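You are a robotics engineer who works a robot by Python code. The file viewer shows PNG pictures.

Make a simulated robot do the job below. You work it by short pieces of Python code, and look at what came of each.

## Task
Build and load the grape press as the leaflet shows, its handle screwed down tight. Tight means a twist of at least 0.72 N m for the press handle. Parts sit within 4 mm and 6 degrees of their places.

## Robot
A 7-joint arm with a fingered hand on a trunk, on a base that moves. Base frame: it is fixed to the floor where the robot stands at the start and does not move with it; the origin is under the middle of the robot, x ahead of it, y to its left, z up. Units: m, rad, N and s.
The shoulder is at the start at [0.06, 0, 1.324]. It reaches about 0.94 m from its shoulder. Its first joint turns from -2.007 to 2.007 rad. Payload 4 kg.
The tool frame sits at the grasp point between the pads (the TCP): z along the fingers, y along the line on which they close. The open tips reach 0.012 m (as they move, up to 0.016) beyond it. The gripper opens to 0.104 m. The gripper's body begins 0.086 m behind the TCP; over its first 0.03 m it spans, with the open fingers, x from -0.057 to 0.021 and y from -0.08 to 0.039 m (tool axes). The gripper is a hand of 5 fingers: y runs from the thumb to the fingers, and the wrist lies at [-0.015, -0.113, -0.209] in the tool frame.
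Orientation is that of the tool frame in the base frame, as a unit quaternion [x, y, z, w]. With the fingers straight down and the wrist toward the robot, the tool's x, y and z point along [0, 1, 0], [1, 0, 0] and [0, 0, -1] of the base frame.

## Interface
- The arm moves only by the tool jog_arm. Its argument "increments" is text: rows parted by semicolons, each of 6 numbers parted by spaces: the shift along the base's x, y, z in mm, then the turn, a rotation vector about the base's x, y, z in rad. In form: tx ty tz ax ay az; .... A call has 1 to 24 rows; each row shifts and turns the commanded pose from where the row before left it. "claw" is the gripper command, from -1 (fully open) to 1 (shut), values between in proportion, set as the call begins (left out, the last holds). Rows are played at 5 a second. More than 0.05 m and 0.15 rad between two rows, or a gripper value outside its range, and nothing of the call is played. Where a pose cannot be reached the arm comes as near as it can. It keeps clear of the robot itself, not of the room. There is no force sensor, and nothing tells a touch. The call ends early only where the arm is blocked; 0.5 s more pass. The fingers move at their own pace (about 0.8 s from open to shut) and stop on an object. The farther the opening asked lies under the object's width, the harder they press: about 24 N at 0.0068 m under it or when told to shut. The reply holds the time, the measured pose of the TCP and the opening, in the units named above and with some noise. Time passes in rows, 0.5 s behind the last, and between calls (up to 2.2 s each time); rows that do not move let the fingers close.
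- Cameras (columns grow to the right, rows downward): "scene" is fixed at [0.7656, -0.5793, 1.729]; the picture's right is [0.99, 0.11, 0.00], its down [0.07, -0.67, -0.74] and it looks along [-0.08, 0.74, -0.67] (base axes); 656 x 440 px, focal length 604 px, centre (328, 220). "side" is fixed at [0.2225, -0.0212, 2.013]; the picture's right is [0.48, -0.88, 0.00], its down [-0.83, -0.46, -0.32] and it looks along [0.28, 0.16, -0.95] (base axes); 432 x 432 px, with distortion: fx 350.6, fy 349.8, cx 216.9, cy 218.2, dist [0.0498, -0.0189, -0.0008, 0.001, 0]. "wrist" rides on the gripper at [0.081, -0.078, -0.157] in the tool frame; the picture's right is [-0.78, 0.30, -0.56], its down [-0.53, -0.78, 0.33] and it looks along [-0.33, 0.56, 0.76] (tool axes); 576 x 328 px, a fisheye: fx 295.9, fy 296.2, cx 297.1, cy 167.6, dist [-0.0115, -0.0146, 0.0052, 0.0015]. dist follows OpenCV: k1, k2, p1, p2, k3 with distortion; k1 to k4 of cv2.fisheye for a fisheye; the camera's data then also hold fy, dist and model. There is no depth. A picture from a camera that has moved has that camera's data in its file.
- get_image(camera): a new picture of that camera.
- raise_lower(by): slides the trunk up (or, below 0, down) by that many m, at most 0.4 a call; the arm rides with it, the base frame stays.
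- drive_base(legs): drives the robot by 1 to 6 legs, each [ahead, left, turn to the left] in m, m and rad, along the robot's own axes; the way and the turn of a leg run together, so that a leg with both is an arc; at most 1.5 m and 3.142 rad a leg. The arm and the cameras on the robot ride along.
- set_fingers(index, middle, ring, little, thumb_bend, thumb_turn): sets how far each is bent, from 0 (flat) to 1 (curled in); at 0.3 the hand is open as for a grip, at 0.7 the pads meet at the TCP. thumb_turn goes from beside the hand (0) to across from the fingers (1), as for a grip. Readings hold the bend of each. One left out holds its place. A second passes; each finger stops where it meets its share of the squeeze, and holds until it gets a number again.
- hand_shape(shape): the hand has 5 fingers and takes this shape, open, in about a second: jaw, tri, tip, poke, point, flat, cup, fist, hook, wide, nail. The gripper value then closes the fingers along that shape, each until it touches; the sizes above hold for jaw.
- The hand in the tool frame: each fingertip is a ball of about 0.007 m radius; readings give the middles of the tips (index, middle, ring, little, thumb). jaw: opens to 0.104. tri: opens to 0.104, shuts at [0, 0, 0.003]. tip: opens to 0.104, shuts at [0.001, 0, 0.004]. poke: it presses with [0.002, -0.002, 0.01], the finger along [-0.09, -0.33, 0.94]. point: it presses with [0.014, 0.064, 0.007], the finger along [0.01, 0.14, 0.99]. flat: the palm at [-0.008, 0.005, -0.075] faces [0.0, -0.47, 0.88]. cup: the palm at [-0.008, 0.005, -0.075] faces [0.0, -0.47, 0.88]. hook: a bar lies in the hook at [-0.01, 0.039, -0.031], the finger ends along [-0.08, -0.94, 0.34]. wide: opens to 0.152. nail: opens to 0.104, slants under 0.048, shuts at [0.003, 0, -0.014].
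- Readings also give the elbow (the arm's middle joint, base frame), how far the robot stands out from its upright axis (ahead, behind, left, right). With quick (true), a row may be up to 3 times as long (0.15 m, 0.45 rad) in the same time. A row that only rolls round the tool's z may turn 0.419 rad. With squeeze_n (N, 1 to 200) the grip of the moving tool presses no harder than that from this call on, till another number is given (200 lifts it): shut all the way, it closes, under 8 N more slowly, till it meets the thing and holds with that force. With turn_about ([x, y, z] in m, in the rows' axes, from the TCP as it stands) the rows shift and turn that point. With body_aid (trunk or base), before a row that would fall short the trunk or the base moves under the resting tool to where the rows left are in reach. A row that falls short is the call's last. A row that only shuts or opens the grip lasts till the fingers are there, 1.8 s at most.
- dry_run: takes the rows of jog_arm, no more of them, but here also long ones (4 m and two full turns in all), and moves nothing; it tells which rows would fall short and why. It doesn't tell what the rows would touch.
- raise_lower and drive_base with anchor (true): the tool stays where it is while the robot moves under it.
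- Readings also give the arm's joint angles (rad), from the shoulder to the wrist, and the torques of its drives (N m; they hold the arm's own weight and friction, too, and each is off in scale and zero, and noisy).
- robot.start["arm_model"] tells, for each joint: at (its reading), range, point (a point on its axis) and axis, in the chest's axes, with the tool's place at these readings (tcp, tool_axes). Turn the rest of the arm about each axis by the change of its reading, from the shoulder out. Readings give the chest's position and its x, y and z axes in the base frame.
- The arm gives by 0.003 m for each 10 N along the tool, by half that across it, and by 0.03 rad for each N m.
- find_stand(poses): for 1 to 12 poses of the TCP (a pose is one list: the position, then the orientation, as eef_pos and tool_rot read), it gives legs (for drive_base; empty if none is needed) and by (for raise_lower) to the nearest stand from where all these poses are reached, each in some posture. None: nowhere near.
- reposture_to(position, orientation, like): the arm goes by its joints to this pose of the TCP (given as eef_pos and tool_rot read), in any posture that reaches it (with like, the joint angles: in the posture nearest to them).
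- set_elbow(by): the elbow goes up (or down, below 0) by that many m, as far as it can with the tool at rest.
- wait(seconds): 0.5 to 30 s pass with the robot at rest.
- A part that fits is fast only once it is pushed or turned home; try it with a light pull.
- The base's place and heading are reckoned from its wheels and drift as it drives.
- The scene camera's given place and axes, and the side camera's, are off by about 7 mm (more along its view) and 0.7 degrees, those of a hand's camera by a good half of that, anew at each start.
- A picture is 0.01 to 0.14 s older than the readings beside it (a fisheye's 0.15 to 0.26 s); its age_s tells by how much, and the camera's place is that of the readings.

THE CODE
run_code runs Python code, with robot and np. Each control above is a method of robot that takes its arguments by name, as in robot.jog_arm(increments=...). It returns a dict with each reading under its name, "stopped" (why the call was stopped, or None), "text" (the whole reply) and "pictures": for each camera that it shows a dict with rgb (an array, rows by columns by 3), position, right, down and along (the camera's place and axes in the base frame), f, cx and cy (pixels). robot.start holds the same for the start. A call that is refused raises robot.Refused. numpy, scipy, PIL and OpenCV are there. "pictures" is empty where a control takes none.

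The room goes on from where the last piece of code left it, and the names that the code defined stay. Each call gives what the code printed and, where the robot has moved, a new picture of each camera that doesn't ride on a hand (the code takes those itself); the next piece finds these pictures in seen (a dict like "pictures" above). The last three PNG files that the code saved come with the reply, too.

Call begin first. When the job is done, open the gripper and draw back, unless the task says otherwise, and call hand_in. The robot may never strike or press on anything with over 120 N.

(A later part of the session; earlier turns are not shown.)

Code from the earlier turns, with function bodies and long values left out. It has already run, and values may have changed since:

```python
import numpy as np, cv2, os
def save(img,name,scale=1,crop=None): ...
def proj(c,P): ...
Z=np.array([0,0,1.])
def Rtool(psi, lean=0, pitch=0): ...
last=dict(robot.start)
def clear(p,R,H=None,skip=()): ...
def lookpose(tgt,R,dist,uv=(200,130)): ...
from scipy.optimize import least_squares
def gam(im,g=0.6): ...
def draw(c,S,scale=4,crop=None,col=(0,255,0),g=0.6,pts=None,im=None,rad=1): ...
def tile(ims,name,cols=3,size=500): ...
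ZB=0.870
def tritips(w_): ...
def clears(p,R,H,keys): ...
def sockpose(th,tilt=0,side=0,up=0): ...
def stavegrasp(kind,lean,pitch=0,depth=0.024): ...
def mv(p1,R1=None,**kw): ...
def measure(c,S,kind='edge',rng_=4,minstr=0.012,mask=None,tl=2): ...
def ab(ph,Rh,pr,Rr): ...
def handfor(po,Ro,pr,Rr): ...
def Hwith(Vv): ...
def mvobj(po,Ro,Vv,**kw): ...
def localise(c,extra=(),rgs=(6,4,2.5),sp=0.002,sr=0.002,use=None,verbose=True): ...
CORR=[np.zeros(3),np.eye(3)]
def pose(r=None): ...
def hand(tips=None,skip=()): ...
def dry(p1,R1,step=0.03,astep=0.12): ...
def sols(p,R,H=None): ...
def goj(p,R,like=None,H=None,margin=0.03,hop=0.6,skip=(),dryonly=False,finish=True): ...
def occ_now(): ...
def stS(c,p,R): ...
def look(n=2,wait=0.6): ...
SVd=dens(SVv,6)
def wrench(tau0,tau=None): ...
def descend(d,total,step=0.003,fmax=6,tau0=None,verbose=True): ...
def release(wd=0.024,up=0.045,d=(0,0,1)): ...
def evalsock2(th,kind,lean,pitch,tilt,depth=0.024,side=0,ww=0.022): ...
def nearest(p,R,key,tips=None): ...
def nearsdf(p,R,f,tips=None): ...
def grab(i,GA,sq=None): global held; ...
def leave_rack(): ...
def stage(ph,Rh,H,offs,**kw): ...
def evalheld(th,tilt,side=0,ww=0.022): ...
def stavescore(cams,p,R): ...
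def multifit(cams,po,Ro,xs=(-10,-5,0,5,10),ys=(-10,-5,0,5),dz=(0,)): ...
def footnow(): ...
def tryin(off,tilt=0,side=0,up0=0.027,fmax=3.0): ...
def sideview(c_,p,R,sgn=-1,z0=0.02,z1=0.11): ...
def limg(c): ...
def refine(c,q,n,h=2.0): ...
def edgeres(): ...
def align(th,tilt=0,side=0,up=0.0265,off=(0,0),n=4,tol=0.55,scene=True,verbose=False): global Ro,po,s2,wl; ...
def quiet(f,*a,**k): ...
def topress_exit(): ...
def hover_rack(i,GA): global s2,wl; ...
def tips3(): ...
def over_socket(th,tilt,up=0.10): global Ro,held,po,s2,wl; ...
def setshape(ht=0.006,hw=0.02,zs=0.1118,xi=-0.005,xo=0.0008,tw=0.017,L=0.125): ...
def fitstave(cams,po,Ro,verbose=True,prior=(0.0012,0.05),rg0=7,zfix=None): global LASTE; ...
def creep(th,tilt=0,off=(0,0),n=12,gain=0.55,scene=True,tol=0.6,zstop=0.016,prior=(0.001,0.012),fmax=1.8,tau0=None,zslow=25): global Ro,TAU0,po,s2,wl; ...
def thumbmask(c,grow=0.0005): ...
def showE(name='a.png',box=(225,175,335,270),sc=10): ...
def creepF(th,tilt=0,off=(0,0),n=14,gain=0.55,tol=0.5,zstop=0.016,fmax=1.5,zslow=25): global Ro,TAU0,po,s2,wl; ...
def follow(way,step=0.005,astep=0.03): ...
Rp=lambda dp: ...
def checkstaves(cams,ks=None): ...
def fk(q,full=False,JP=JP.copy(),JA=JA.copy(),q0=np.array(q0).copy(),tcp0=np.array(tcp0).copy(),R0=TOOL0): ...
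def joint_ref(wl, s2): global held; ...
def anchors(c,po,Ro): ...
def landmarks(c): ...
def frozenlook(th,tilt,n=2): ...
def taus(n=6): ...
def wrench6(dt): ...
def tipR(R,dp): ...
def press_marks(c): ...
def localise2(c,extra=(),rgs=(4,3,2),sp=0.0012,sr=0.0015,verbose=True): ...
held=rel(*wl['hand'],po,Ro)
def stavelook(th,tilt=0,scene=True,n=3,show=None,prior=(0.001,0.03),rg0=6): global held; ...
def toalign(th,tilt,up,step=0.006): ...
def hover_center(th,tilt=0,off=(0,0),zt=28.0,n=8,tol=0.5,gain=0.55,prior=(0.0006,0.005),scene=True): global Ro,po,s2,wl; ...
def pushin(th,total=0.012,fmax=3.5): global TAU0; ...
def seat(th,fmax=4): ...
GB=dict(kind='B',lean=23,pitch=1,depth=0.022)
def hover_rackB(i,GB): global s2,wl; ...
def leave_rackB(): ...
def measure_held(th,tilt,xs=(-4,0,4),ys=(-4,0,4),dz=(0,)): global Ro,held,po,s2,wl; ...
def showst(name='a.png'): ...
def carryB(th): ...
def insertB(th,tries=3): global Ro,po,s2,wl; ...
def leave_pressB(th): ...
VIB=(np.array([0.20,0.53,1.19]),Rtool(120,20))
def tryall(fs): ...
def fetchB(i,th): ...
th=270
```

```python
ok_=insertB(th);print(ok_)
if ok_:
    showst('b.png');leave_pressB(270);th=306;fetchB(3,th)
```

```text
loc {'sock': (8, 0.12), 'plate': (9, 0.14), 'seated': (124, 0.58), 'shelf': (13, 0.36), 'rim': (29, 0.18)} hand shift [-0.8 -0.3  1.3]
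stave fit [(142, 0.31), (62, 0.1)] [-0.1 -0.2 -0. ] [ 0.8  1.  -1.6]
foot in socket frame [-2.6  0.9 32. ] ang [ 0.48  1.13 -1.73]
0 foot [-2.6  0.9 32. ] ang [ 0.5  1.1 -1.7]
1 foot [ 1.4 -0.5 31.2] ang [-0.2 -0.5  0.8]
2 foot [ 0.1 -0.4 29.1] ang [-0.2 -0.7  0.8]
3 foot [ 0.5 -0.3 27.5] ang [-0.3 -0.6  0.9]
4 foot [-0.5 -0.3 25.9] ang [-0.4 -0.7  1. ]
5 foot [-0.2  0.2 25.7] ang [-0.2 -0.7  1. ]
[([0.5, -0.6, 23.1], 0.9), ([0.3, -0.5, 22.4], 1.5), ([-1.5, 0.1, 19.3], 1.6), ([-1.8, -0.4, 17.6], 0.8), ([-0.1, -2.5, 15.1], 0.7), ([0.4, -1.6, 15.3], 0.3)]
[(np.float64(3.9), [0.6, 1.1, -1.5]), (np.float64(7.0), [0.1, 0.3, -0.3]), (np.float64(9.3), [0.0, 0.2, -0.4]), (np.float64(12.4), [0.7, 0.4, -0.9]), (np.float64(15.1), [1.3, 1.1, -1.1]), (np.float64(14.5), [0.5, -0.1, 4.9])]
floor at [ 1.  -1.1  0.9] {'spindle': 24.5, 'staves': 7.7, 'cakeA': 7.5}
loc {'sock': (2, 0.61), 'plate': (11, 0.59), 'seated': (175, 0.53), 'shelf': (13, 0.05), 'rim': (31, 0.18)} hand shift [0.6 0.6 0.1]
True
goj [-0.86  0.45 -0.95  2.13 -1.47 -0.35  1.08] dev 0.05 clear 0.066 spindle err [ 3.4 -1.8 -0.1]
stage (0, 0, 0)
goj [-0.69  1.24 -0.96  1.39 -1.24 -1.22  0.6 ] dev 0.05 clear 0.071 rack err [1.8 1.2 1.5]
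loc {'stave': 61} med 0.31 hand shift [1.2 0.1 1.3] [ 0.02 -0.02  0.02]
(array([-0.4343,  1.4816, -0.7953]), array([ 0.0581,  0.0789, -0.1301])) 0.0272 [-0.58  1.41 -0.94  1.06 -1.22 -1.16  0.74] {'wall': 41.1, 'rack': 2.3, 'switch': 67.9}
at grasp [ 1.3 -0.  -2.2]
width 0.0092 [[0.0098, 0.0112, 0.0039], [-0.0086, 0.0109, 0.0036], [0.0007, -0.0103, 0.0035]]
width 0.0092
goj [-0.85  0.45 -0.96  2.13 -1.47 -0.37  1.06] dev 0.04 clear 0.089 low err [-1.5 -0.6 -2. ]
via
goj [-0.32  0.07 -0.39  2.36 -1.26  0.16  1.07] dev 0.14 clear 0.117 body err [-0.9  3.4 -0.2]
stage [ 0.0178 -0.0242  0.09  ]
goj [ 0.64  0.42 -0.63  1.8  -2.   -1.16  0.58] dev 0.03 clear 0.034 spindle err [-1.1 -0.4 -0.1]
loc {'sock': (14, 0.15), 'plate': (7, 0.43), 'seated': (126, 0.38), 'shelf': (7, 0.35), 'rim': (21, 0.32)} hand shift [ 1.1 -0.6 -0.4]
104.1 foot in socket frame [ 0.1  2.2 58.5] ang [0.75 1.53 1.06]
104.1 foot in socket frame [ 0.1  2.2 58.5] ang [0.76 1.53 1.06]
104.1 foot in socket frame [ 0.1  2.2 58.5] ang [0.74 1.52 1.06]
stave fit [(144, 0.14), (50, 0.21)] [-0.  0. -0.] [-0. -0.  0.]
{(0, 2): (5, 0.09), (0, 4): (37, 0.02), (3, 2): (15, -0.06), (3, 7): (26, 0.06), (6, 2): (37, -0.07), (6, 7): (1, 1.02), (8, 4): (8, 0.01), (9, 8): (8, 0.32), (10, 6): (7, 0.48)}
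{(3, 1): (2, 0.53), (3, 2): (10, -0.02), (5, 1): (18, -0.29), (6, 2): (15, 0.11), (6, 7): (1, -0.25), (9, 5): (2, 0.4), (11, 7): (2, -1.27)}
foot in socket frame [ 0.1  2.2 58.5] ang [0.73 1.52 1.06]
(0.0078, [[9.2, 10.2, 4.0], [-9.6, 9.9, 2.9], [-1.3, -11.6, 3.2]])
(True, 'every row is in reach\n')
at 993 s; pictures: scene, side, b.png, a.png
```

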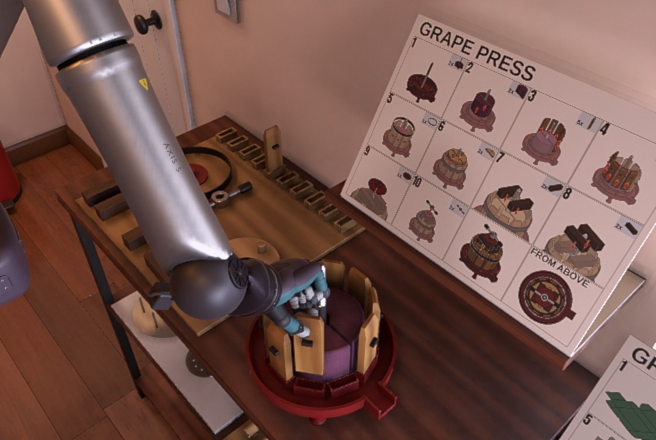

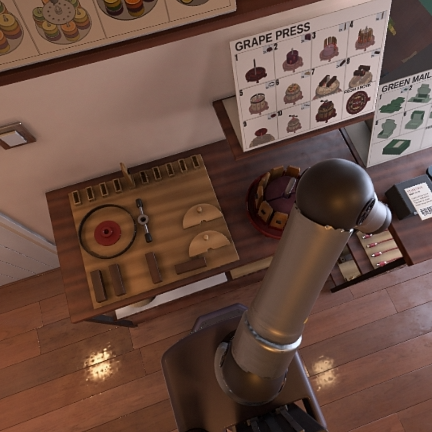

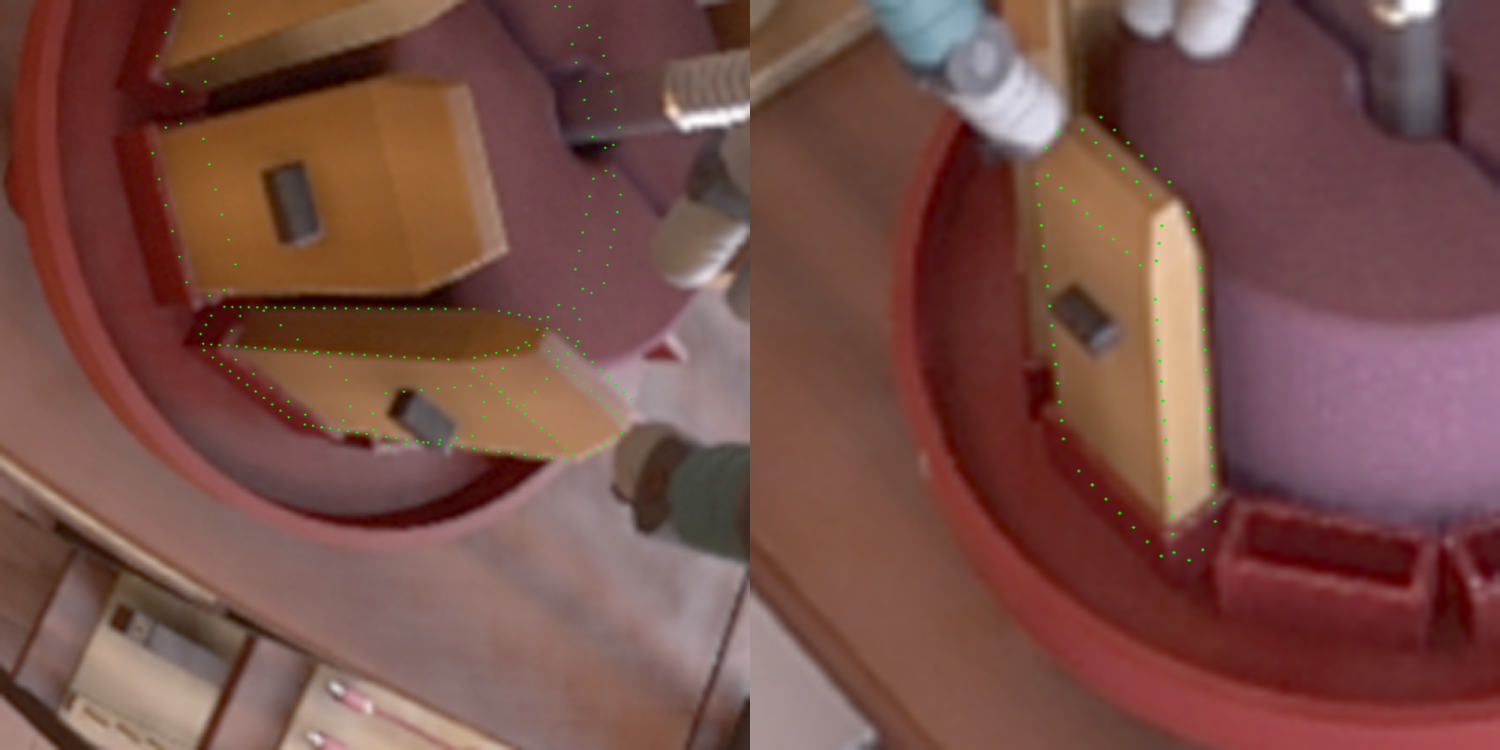

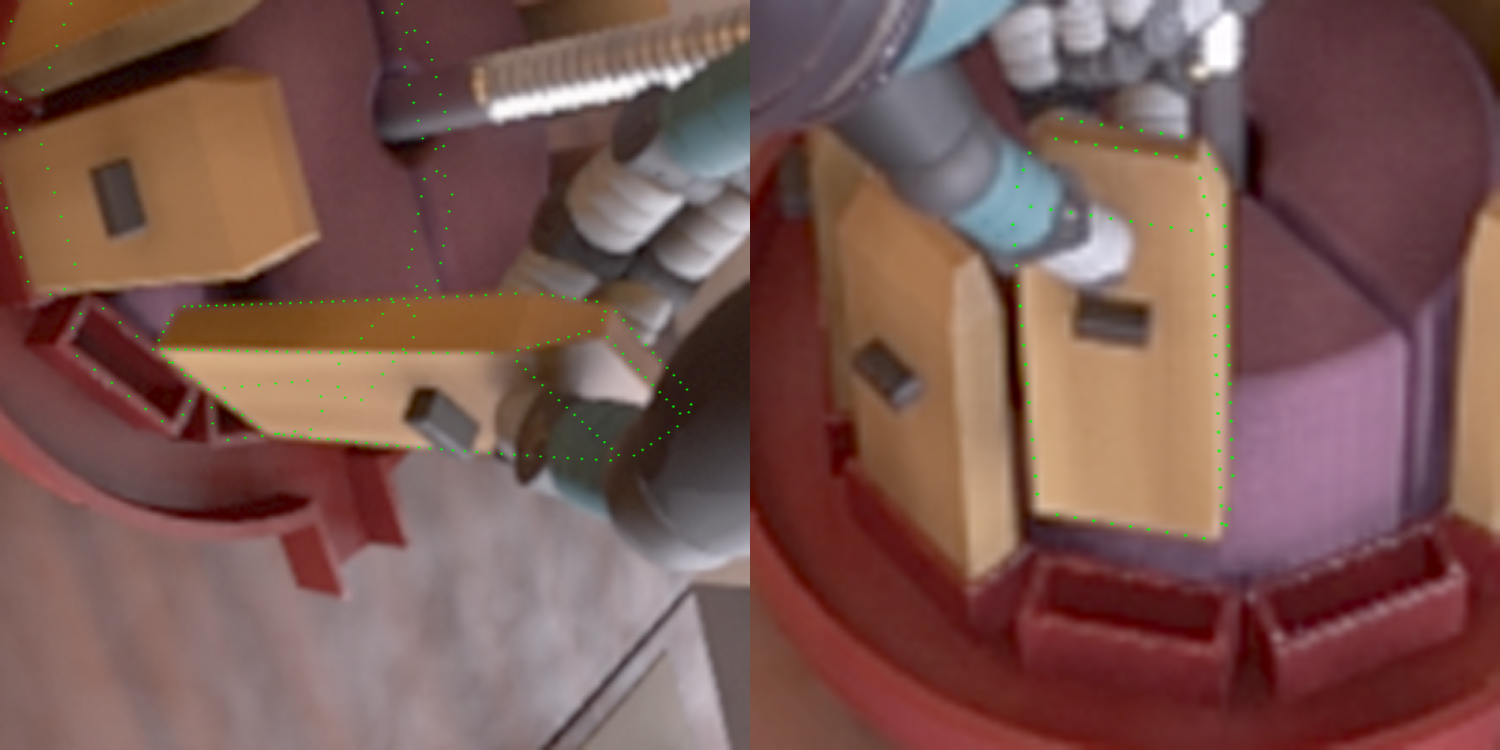

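```python
ok_=insertB(th);print(ok_)
if ok_:
    showst('b.png');leave_pressB(306)
    g,G=stavegrasp(**GB);p3,R3=sockpose(342)
    print(clears(p3+R3@g,R3@G,hand(tritips(0.026)),['spindle','staves','cakeA','shelf','green']),[(round(c_,2),q.round(2).tolist()) for c_,q in sols(p3+R3@g,R3@G)[:3]])
```

```text
loc {'sock': (8, 0.14), 'plate': (2, 0.43), 'seated': (148, 0.49), 'shelf': (7, 0.37), 'rim': (19, 0.11)} hand shift [ 0.9 -1.7  0.5]
stave fit [(141, 0.17), (48, 0.24)] [ 0.  -0.2 -0.3] [ 0.3  0.7 -1.2]
foot in socket frame [-0.5  0.5 31.9] ang [ 0.26  0.29 -1.13]
0 foot [-0.5  0.5 31.9] ang [ 0.3  0.3 -1.1]
1 foot [ 0.6  0.  29.8] ang [ 0.3  0.2 -0.6]
2 foot [ 0.3  0.4 28. ] ang [ 0.3  0.2 -0.6]
3 foot [-0.3  0.1 26.1] ang [ 0.2  0.1 -0.6]
4 foot [-0.4  0.5 24.8] ang [ 0.4  0.1 -0.4]
[([1.4, 0.9, 24.5], -0.2), ([0.2, 1.5, 20.7], 0.5), ([2.0, -1.1, 18.9], -0.4), ([2.1, 0.3, 17.5], 0.3), ([1.5, 1.5, 15.3], 0.8), ([-0.2, -0.0, 13.6], 0.6)]
[(np.float64(2.6), [0.3, 0.5, 0.3]), (np.float64(4.7), [0.4, 0.8, -0.2]), (np.float64(6.3), [-0.2, 0.0, 0.5]), (np.float64(8.5), [0.4, 0.5, 0.4]), (np.float64(11.4), [0.1, -0.1, 0.5]), (np.float64(12.7), [-0.1, 0.0, 0.2]), (np.float64(14.6), [0.1, 0.2, 1.8])]
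floor at [ 0.3  0.9 -1. ] {'spindle': 24.4, 'staves': 10.3, 'cakeA': 9.3}
loc {'sock': (2, 0.51), 'plate': (4, 0.47), 'seated': (191, 0.47), 'shelf': (7, 0.04), 'rim': (22, 0.46)} hand shift [0.9 1.7 0.4]
True
{'spindle': 21.5, 'staves': 16.0, 'cakeA': 8.8, 'shelf': 115.5, 'green': 158.7} [(np.float64(0.39), [0.67, 1.19, -0.6, 1.35, -1.81, -1.43, -0.01]), (np.float64(0.46), [0.88, 1.11, -0.25, 1.35, -2.1, -1.23, 0.08]), (np.float64(0.77), [0.48, 1.39, -1.0, 1.35, -1.47, -1.7, -0.02])]
at 1013 s; pictures: scene, side, a.png, b.png
```

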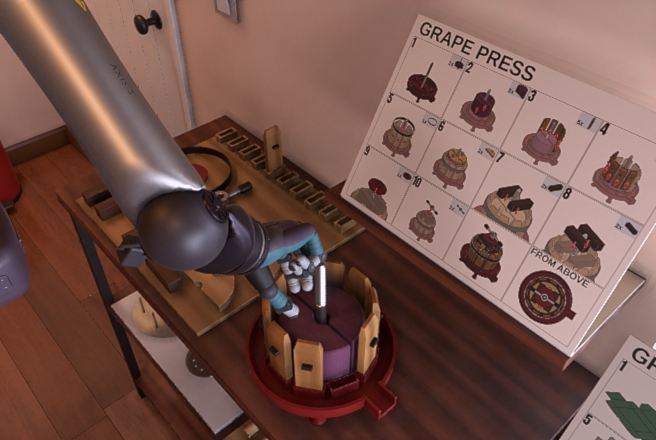

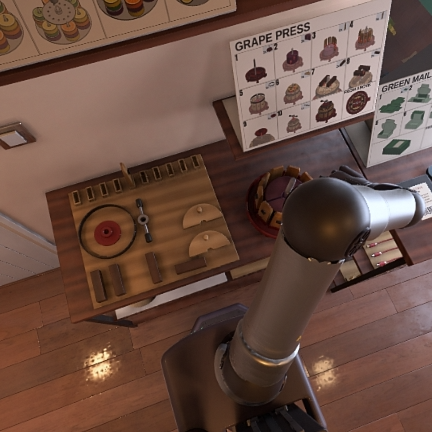

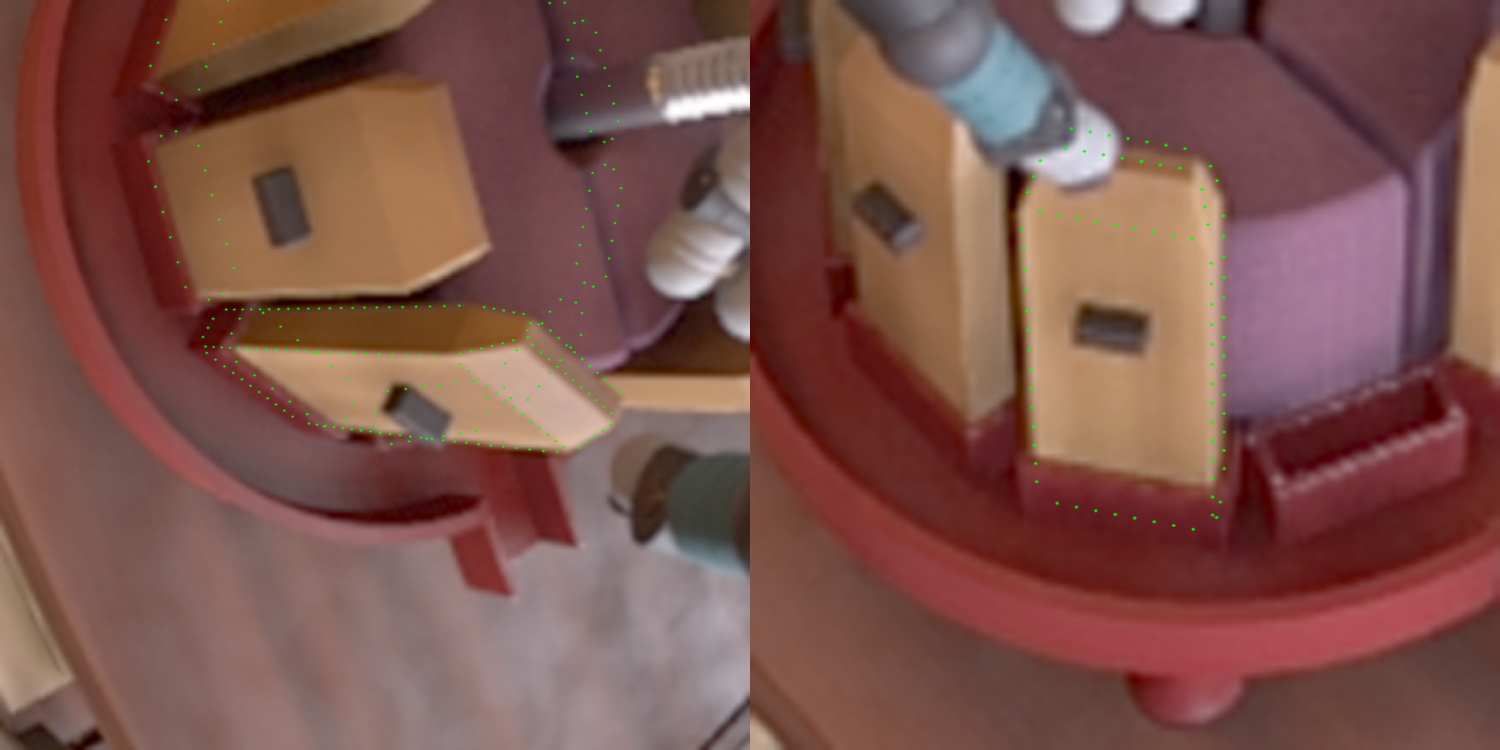

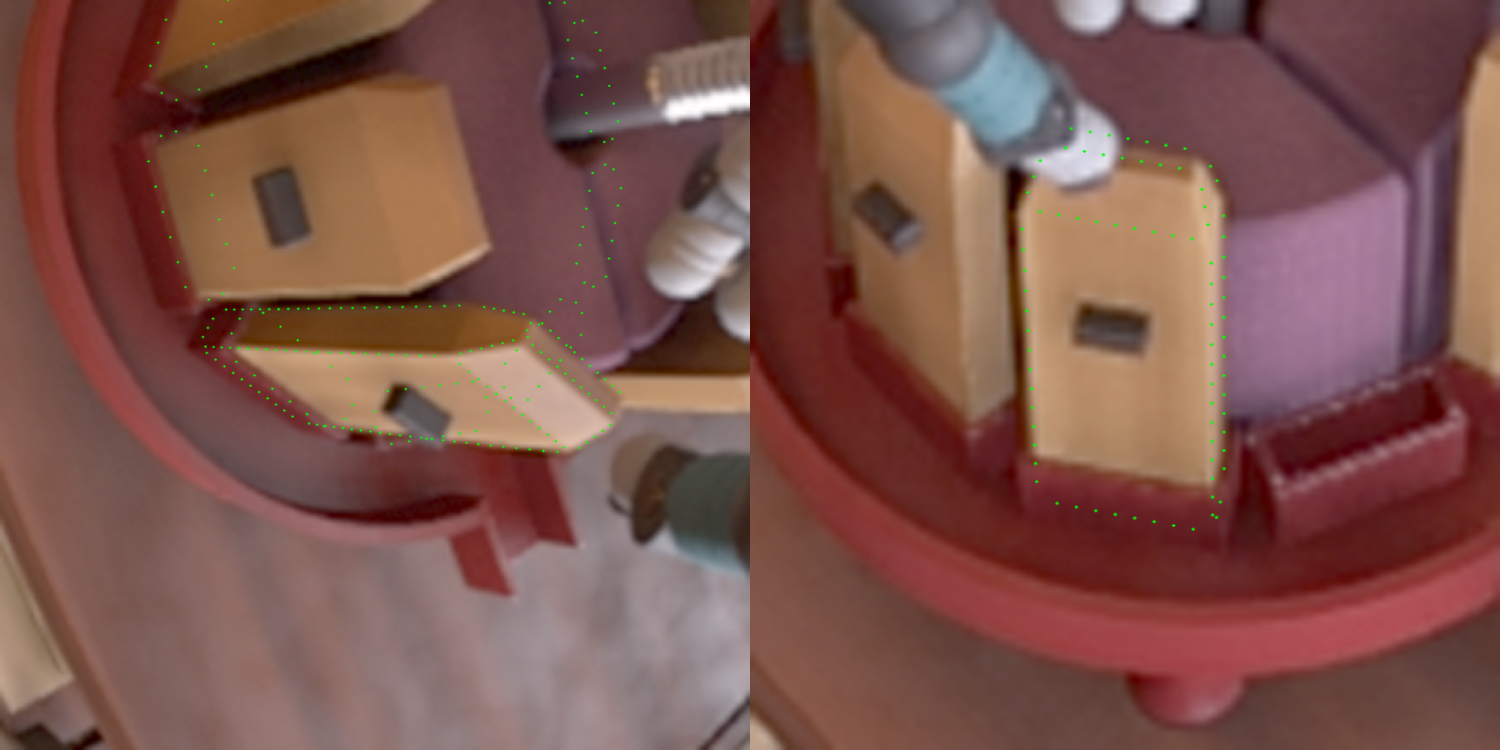

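```python
th=342
p,R=pose();mv(p+[-0.03,-0.01,0.04],margin=0.008)
fetchB(4,th)
```

```text
goj [-0.84  0.46 -0.94  2.13 -1.45 -0.37  1.04] dev 0.06 clear 0.081 spindle err [ 2.4 -1.3  0.5]
stage (0, 0, 0)
goj [-0.61  1.24 -0.96  1.4  -1.26 -1.28  0.53] dev 0.04 clear 0.072 rack err [ 1.3 -0.1  2. ]
loc {'stave': 32} med 0.3 hand shift [-0.8 -0.  -0.4] [-0.   -0.01  0.01]
(array([0.6351, 0.0784, 0.0747]), array([-0.0101, -0.2061,  0.2229])) 0.0246 [-0.51  1.4  -0.92  1.09 -1.24 -1.2   0.68] {'wall': 40.7, 'rack': 5.3, 'switch': 111.2}
at grasp [ 2.4  0.5 -0.7]
width 0.0031 [[0.0098, 0.0077, 0.0048], [-0.0093, 0.009, 0.0032], [-0.0014, -0.0124, 0.0029]]
width 0.0031
Traceback (most recent call last):
  File "code173", line 3, in <module>
    fetchB(4,th)
    ~~~~~~^^^^^^
  File "code170", line 5, in fetchB
    grab(i,GB,12);assert 0.004<last['gripper_width']<0.011
                         ^^^^^^^^^^^^^^^^^^^^^^^^^^^^^^^^^
AssertionError
at 1037 s; pictures: scene, side, a.png
```

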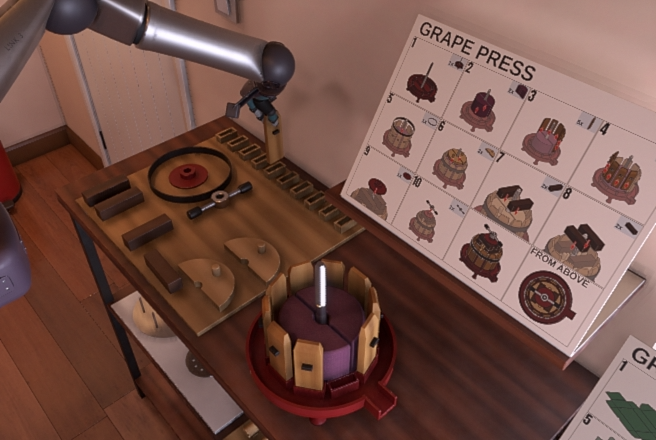

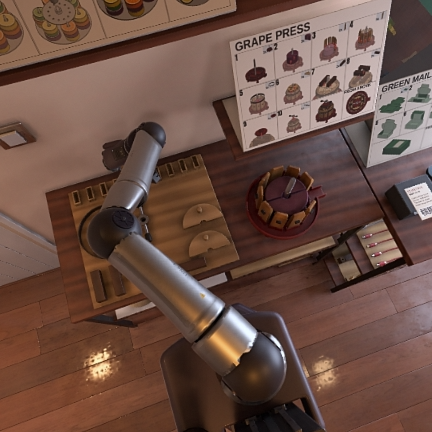

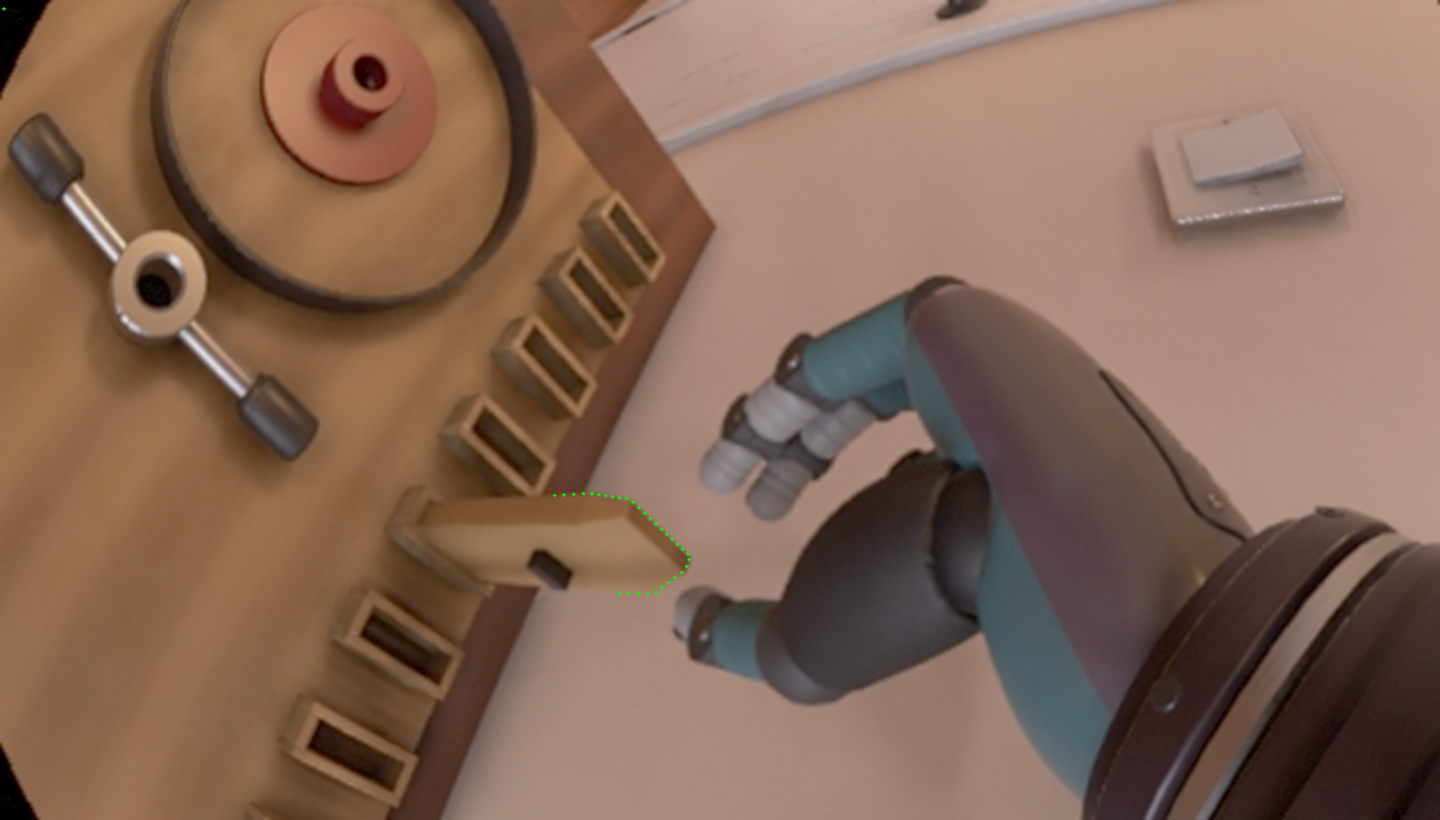

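```python
w,s2=look(3);po,Ro=ab(*w['hand'],*held);print(tips3())
po,Ro=fitstave([w],po,Ro,prior=(0.002,0.05),rg0=5)
save(draw(w,stS(w,po,Ro),5,(140,150,360,290)),'a.png')
```

```text
(0.0031, [[9.8, 7.7, 4.8], [-9.3, 9.0, 3.2], [-1.4, -12.4, 2.9]])
stave fit [(95, 0.2)] [ 0.1  3.3 -1.7] [5.2 3.4 0.8]
at 1038 s; pictures: scene, side, a.png
```

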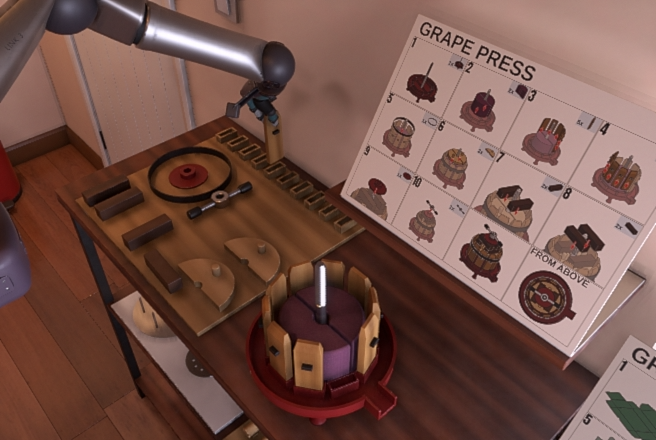

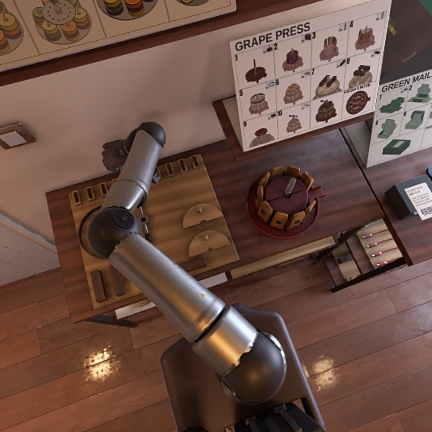

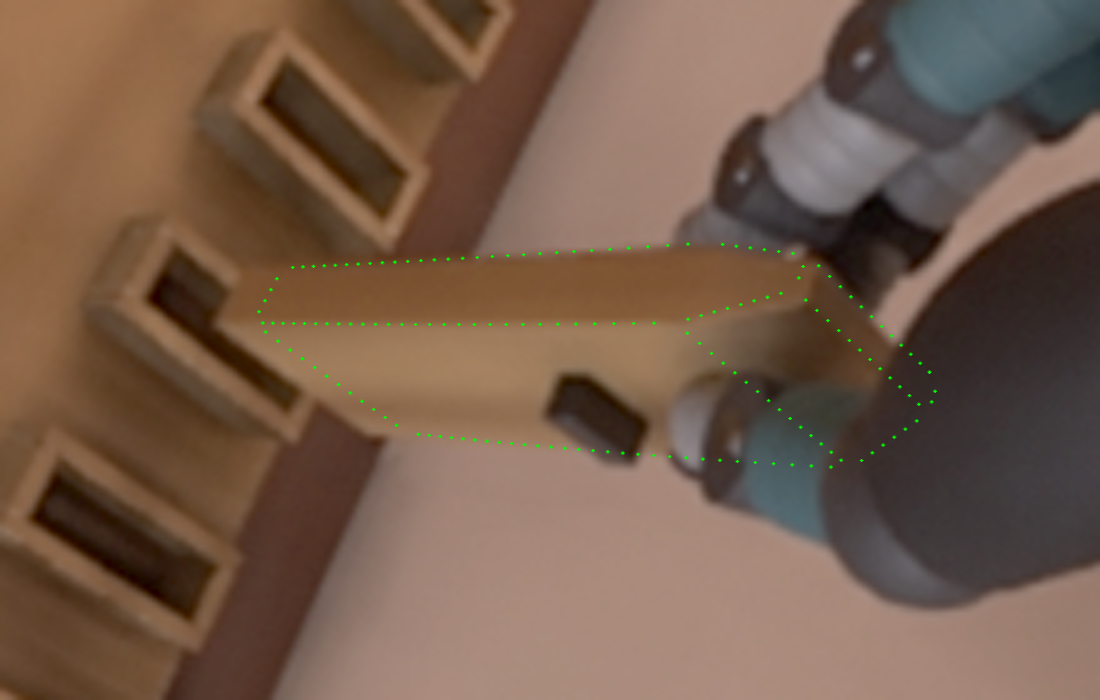

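```python
leave_rackB();tryall([lambda:goj(*VIB,H=Hwith(SVd)),lambda:mv(*VIB,H=Hwith(SVd))])
po,Ro=sockpose(th,0,0,0.15);ph,Rh=handfor(po,Ro,*held);rad=Ro[:,0]
stage(ph,Rh,Hwith(SVd),[rad*0.03+Z*0.09,np.array([-0.02,-0.08,0.10]),np.array([-0.08,-0.1,0.11]),np.array([-0.15,-0.1,0.11]),np.array([-0.22,-0.05,0.11])])
mv(ph+Z*0.07,Rh,H=Hwith(SVd))
mvobj(*sockpose(th,0,0,0.14),SVd)
measure_held(th,0);print(dry(*handfor(*sockpose(th),*held)))
```

```text
goj [-0.85  0.46 -0.96  2.14 -1.42 -0.37  1.01] dev 0.05 clear 0.093 low err [ 0.1  0.5 -0.9]
stage [-0.08 -0.1   0.11]
goj [ 0.65  0.41 -0.62  1.76 -2.26 -1.56  0.21] dev 0.02 clear 0.048 spindle err [-1.   1.2  1.6]
loc {'sock': (16, 0.17), 'plate': (27, 0.12), 'seated': (127, 0.4), 'shelf': (6, 0.07), 'rim': (27, 0.24)} hand shift [-0.1  1.1 -0.4]
117.6 foot in socket frame [  2.   -1.  137.6] ang [-0.44 -1.1   3.72]
117.0 foot in socket frame [  2.   -1.  137.7] ang [-0.43 -1.08  3.73]
117.0 foot in socket frame [  2.   -1.1 137.7] ang [-0.44 -1.08  3.72]
stave fit [(148, 0.27), (76, 0.15)] [ 0.  0. -0.] [-0.  0.  0.]
{(0, 2): (5, 0.21), (0, 4): (39, -0.34), (3, 2): (14, -0.24), (3, 7): (25, 0.09), (6, 2): (39, -0.33), (8, 4): (8, 0.38), (9, 8): (8, -0.17), (10, 6): (10, -0.06)}
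{(0, 2): (1, 1.2), (0, 4): (19, 0.1), (3, 2): (11, 0.38), (3, 7): (21, 0.08), (6, 2): (21, -0.09), (6, 7): (3, -0.47)}
foot in socket frame [  2.   -1.1 137.6] ang [-0.46 -1.1   3.76]
(0.004, [[8.8, 7.9, 5.4], [-7.1, 9.5, 4.1], [-1.3, -12.9, 2.7]])
(True, 'every row is in reach\n')
at 1053 s; pictures: scene, side, a.png
```

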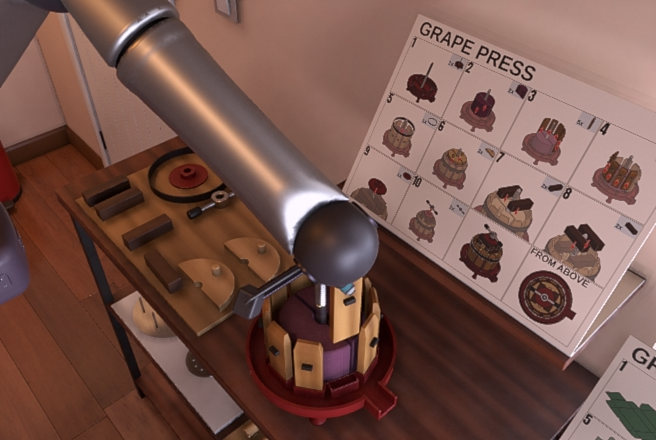

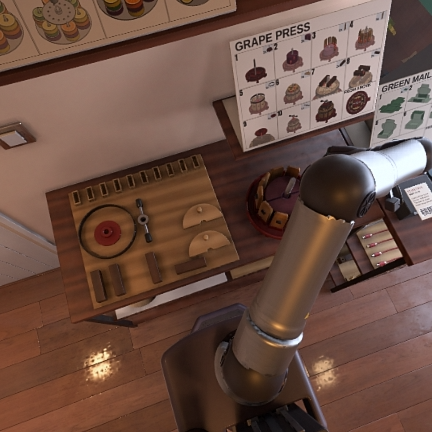

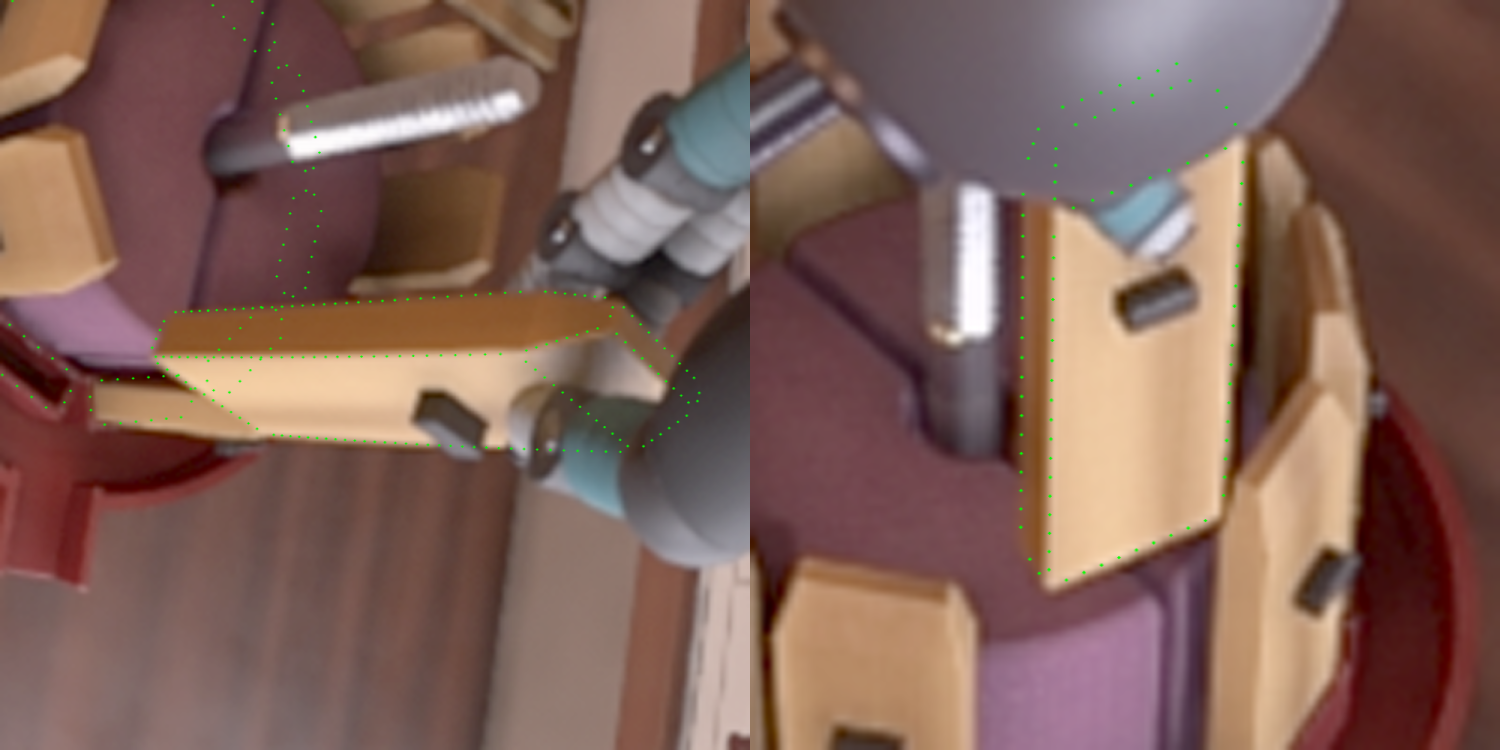

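```python
toalign(th,0,0.135,0.004);toalign(th,0,0.09,0.01)
wl,s2,po,Ro=stavelook(th,0,rg0=3,prior=(0.001,0.02))
ok_=insertB(th);print(ok_)
```

```text
loc {'sock': (16, 0.26), 'plate': (22, 0.17), 'seated': (130, 0.4), 'shelf': (9, 0.14), 'rim': (26, 0.27)} hand shift [1.2 0.4 0.6]
stave fit [(149, 0.21), (61, 0.21)] [-0.1 -0.1  0.1] [ 0.2  0.3 -0.8]
foot in socket frame [ 0.7  1.2 91.5] ang [ 0.18  0.27 -1.03]
loc {'sock': (8, 0.08), 'seated': (154, 0.39), 'plate': (15, 0.31), 'rim': (24, 0.27)} hand shift [0.3 0.3 0.9]
stave fit [(128, 0.15), (47, 0.24)] [-0.2  0.  -0.6] [-0.1 -0.4  0.2]
foot in socket frame [-1.9 -1.1 30. ] ang [-0.33 -0.59  0.46]
0 foot [-1.9 -1.1 30. ] ang [-0.3 -0.6  0.5]
1 foot [-1.4 -0.5 28.4] ang [-0.3 -0.2 -0.4]
2 foot [ 0.4  0.3 26.2] ang [ 0.1 -0.4 -0.7]
3 foot [ 0.7  0.2 26.3] ang [ 0.3 -0.3 -0.7]
4 foot [-0.7 -0.2 25.4] ang [ 0.1 -0.3 -0.6]
5 foot [ 0.6  0.2 24.6] ang [ 0.3 -0.3 -0.6]
[([-0.3, -0.1, 24.1], 1.3), ([-0.3, 0.3, 22.3], -0.1), ([0.9, 0.8, 18.4], 1.0), ([0.2, 1.9, 17.3], 1.1), ([-0.8, 0.6, 14.8], 0.6), ([-2.1, 1.0, 14.3], -0.1)]
[(np.float64(3.7), [-0.6, -0.2, 0.6]), (np.float64(4.4), [0.4, -0.5, 1.6]), (np.float64(7.9), [-0.2, -0.2, 0.7]), (np.float64(10.7), [-0.3, 0.0, 0.4]), (np.float64(11.2), [-0.1, -0.6, 1.1]), (np.float64(14.1), [0.1, -0.1, 1.7]), (np.float64(14.6), [-0.2, -0.8, 4.1])]
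floor at [-1.5 -0.1 -0.3] {'spindle': 21.2, 'staves': 12.7, 'cakeA': 9.8}
loc {'shelf': (2, 0.2), 'seated': (194, 0.41), 'plate': (17, 0.27), 'rim': (25, 0.29)} hand shift [-0.6  0.5  1.5]
True
at 1079 s; pictures: scene, side, a.png
```

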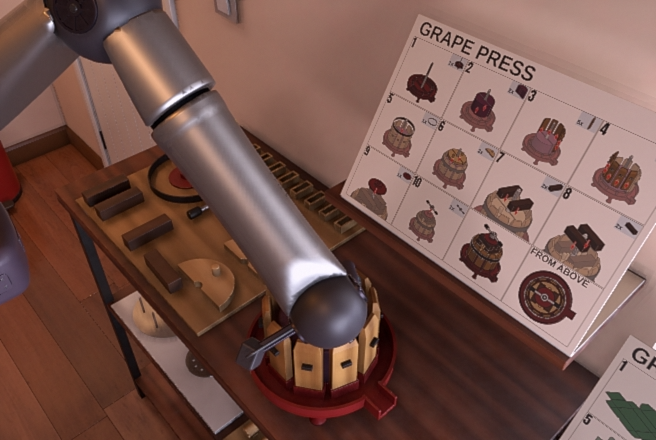

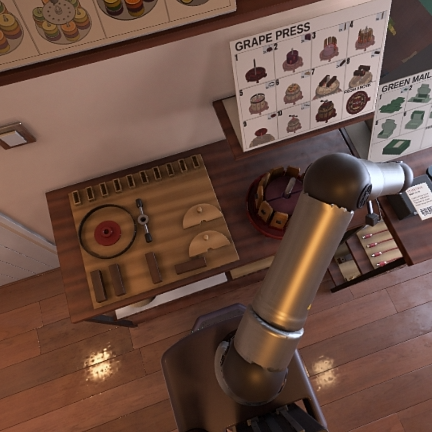

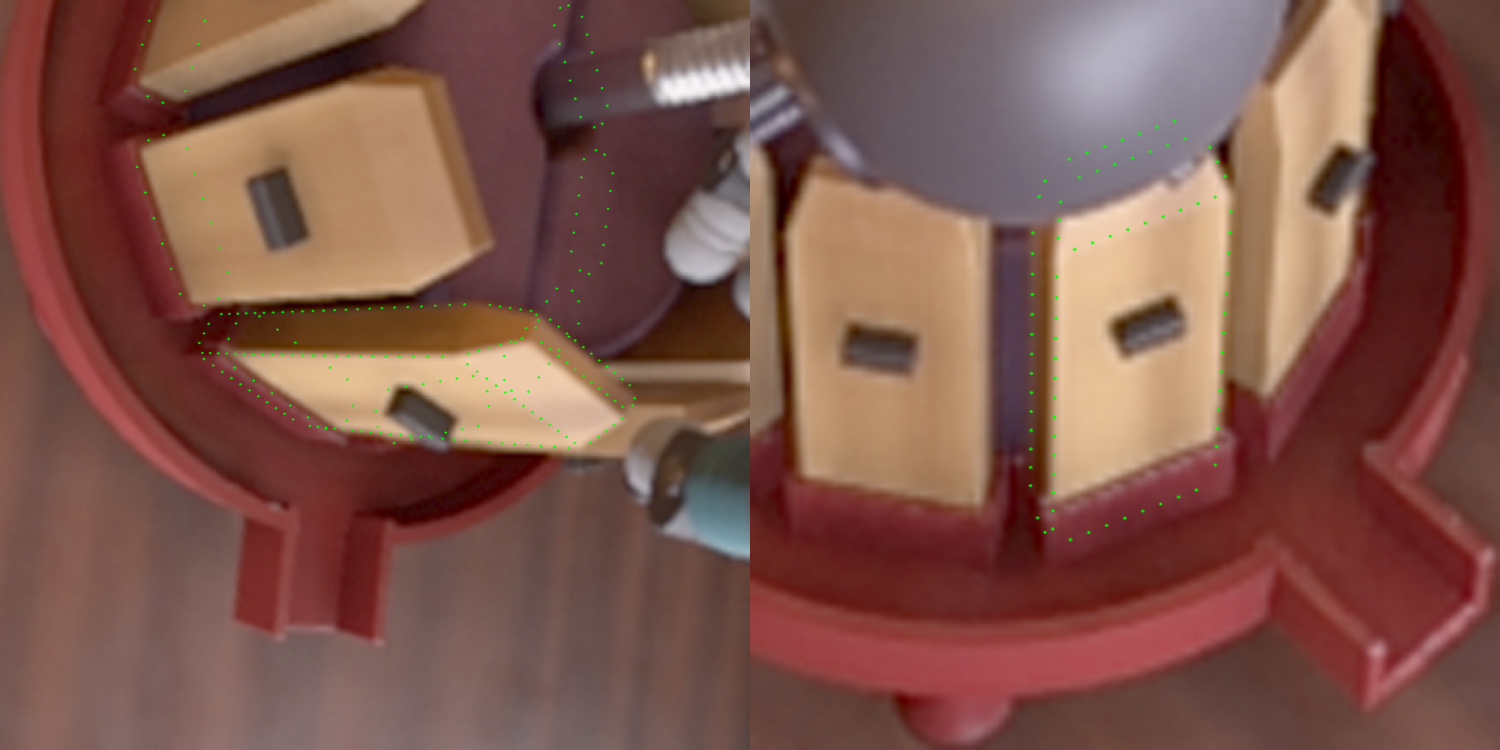

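```python
leave_pressB(342)
p,R=pose();mv(p+[-0.05,-0.05,0.05],margin=0.008)
tryall([lambda:goj(*VIB),lambda:mv(*VIB)])
HV=[]
hc=np.array([-0.03,0.578,0.88])
for psi,lean,pitch,dist in ((150,10,0,0.27),(95,0,10,0.27),(50,-10,5,0.27)):
    Rv=Rtool(psi,lean,pitch);pv=lookpose(hc,Rv,dist,(165,150));print(pv,clear(pv,Rv,hand()))
    if pv[2]<0.96: pv=lookpose(hc,Rv,dist+0.03,(165,150))
    stage(pv,Rv,hand(),[(0,0,0),(0,0,0.03)])
    w,s2=look(4);HV.append(localise(w,occ_now()))
tile([gam(c_['rgb'][:,:400],0.7) for c_ in HV],'a.png',3,640)
```

```text
goj [-0.85  0.47 -0.95  2.13 -1.45 -0.37  1.05] dev 0.05 clear 0.067 leaflet err [ 2.7 -1.3 -0.1]
[0.0397 0.6327 0.9823] (np.float64(0.059835222913124715), 'low')
stage (0, 0, 0)
goj [-0.59  1.2  -0.59  1.51 -1.23 -0.75  0.86] dev 0.01 clear 0.06 low err [-0.4 -0.2  3.7]
loc {'block': 11} med 0.26 hand shift [-0.4 -0.  -0.3] [ 0.   -0.01 -0.  ]
[0.0725 0.5392 0.9594] (np.float64(0.03447181756558993), 'low')
stage (0, 0, 0)
goj [-0.92  1.13 -0.6   2.07 -0.04 -0.66  0.78] dev 0.01 clear 0.054 low err [ 1.2 -0.1 -1. ]
loc {'plate': 10, 'block': 23} med 0.14 hand shift [ 0.2  0.2 -0.7] [ 0.01 -0.02  0.05]
[0.0295 0.4752 0.9448] (np.float64(0.021990773945651083), 'low')
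stage (0, 0, 0)
goj [-0.96  1.03 -0.22  1.98  1.52 -0.55  0.07] dev 0.03 clear 0.047 low err [ 0.   0.2 -0.3]
loc {'rim': 13, 'block': 29, 'shelf': 30} med 0.34 hand shift [-0.9  0.8 -0.2] [ 0.04 -0.12 -0.03]
at 1100 s; pictures: scene, side, a.png
```

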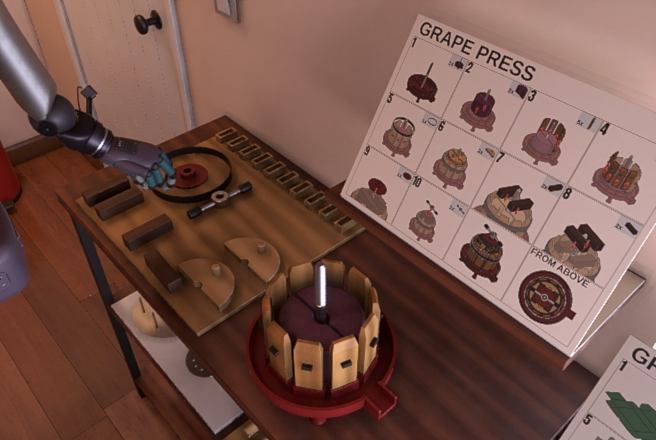

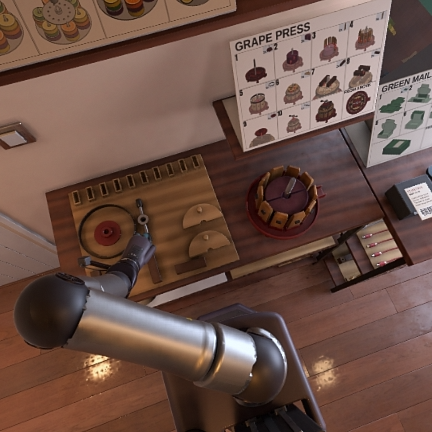

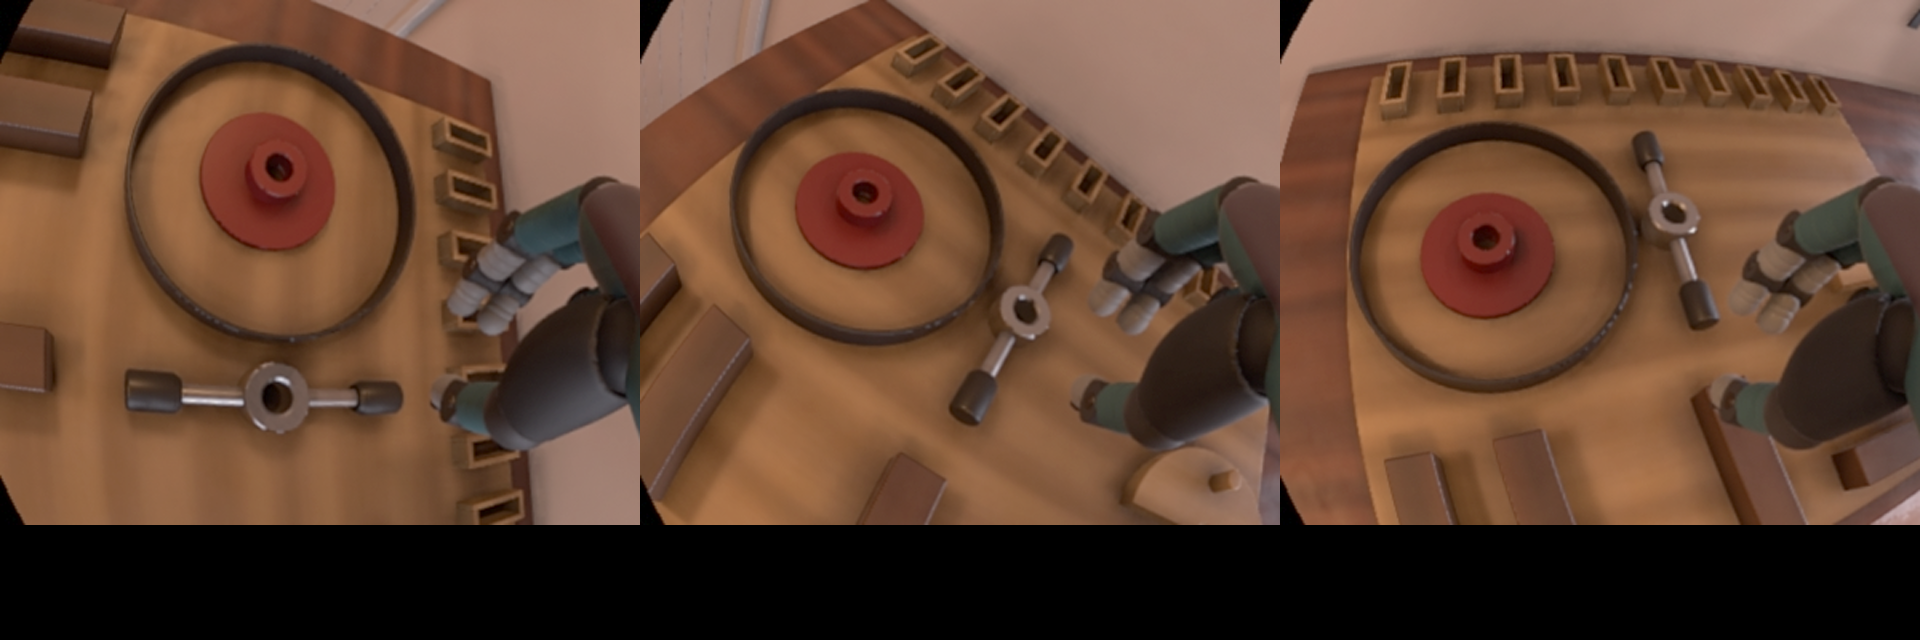

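```python
def ring_spec(c,p,R,Ri,Ro_,h,n=90):
    a=np.linspace(0,2*np.pi,n,endpoint=False);cp=R.T@(c['position']-p);N=np.c_[np.cos(a),np.sin(a)]
    so=(cp[:2]@N.T-Ro_)>0;si=(cp[:2]@N.T-Ri)>0;ab_=cp[2]>h/2
    return np.r_[np.c_[a,np.ones(n),so!=ab_],np.c_[a,np.zeros(n),si==ab_]]   # angle, outer?, top?
def ring_pts(sp,p,R,Ri,Ro_,h):
    r=np.where(sp[:,1]>0,Ro_,Ri);a=sp[:,0]
    P=np.c_[r*np.cos(a),r*np.sin(a),sp[:,2]*h];t=np.c_[-np.sin(a),np.cos(a),0*a];return np.c_[P@R.T+p,t@R.T]
def genfit(cams,specf,ptsf,x0,pw,rgs=(7,4,2.5,2),minstr=0.03,filt=None,lin=True,verbose=True):
    x=np.array(x0,float);x0=x.copy();pw=np.array(pw,float)
    for rg in rgs:
        E=[]
        for c in cams:
            sp=specf(c,x);S=ptsf(sp,x);ok,q,n,st=measure(c,S,'edge',rg if c.get('model')=='fisheye' else max(1.5,rg*0.6),minstr)
            if filt: ok&=filt(c,S,sp)
            if ok.sum()>2: E.append((c,sp[ok],(refine(c,q,n) if lin else q)[ok],n[ok]))
        raw=lambda x:[((proj(c,ptsf(sp,x)[:,:3])-q)*n).sum(1) for c,sp,q,n in E]
        def f(x):
            r=np.concatenate(raw(x))/max(0.5,rg/5);return np.r_[np.sign(r)*np.sqrt(np.log1p(r**2)),(x-x0)/pw]
        x=least_squares(f,x,x_scale=pw).x
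    if verbose: print('fit',[(len(r),float(np.median(np.abs(r)).round(2))) for r in raw(x)])
    return x
hx=genfit(HV,lambda c,x:ring_spec(c,np.r_[x[:2],ZB],np.eye(3),*x[2:]),lambda sp,x:ring_pts(sp,np.r_[x[:2],ZB],np.eye(3),*x[2:]),[-0.064,0.578,0.091,0.095,0.018],[0.01]*5)
print(hx)
tile([draw(c_,ring_pts(ring_spec(c_,np.r_[hx[:2],ZB],np.eye(3),*hx[2:]),np.r_[hx[:2],ZB],np.eye(3),*hx[2:]),4) for c_ in HV],'a.png',3,640)
```

```text
fit [(173, 0.18), (177, 0.21), (177, 0.31)]
[-0.0659  0.584   0.0913  0.0951  0.0174]
at 1100 s; pictures: a.png
```

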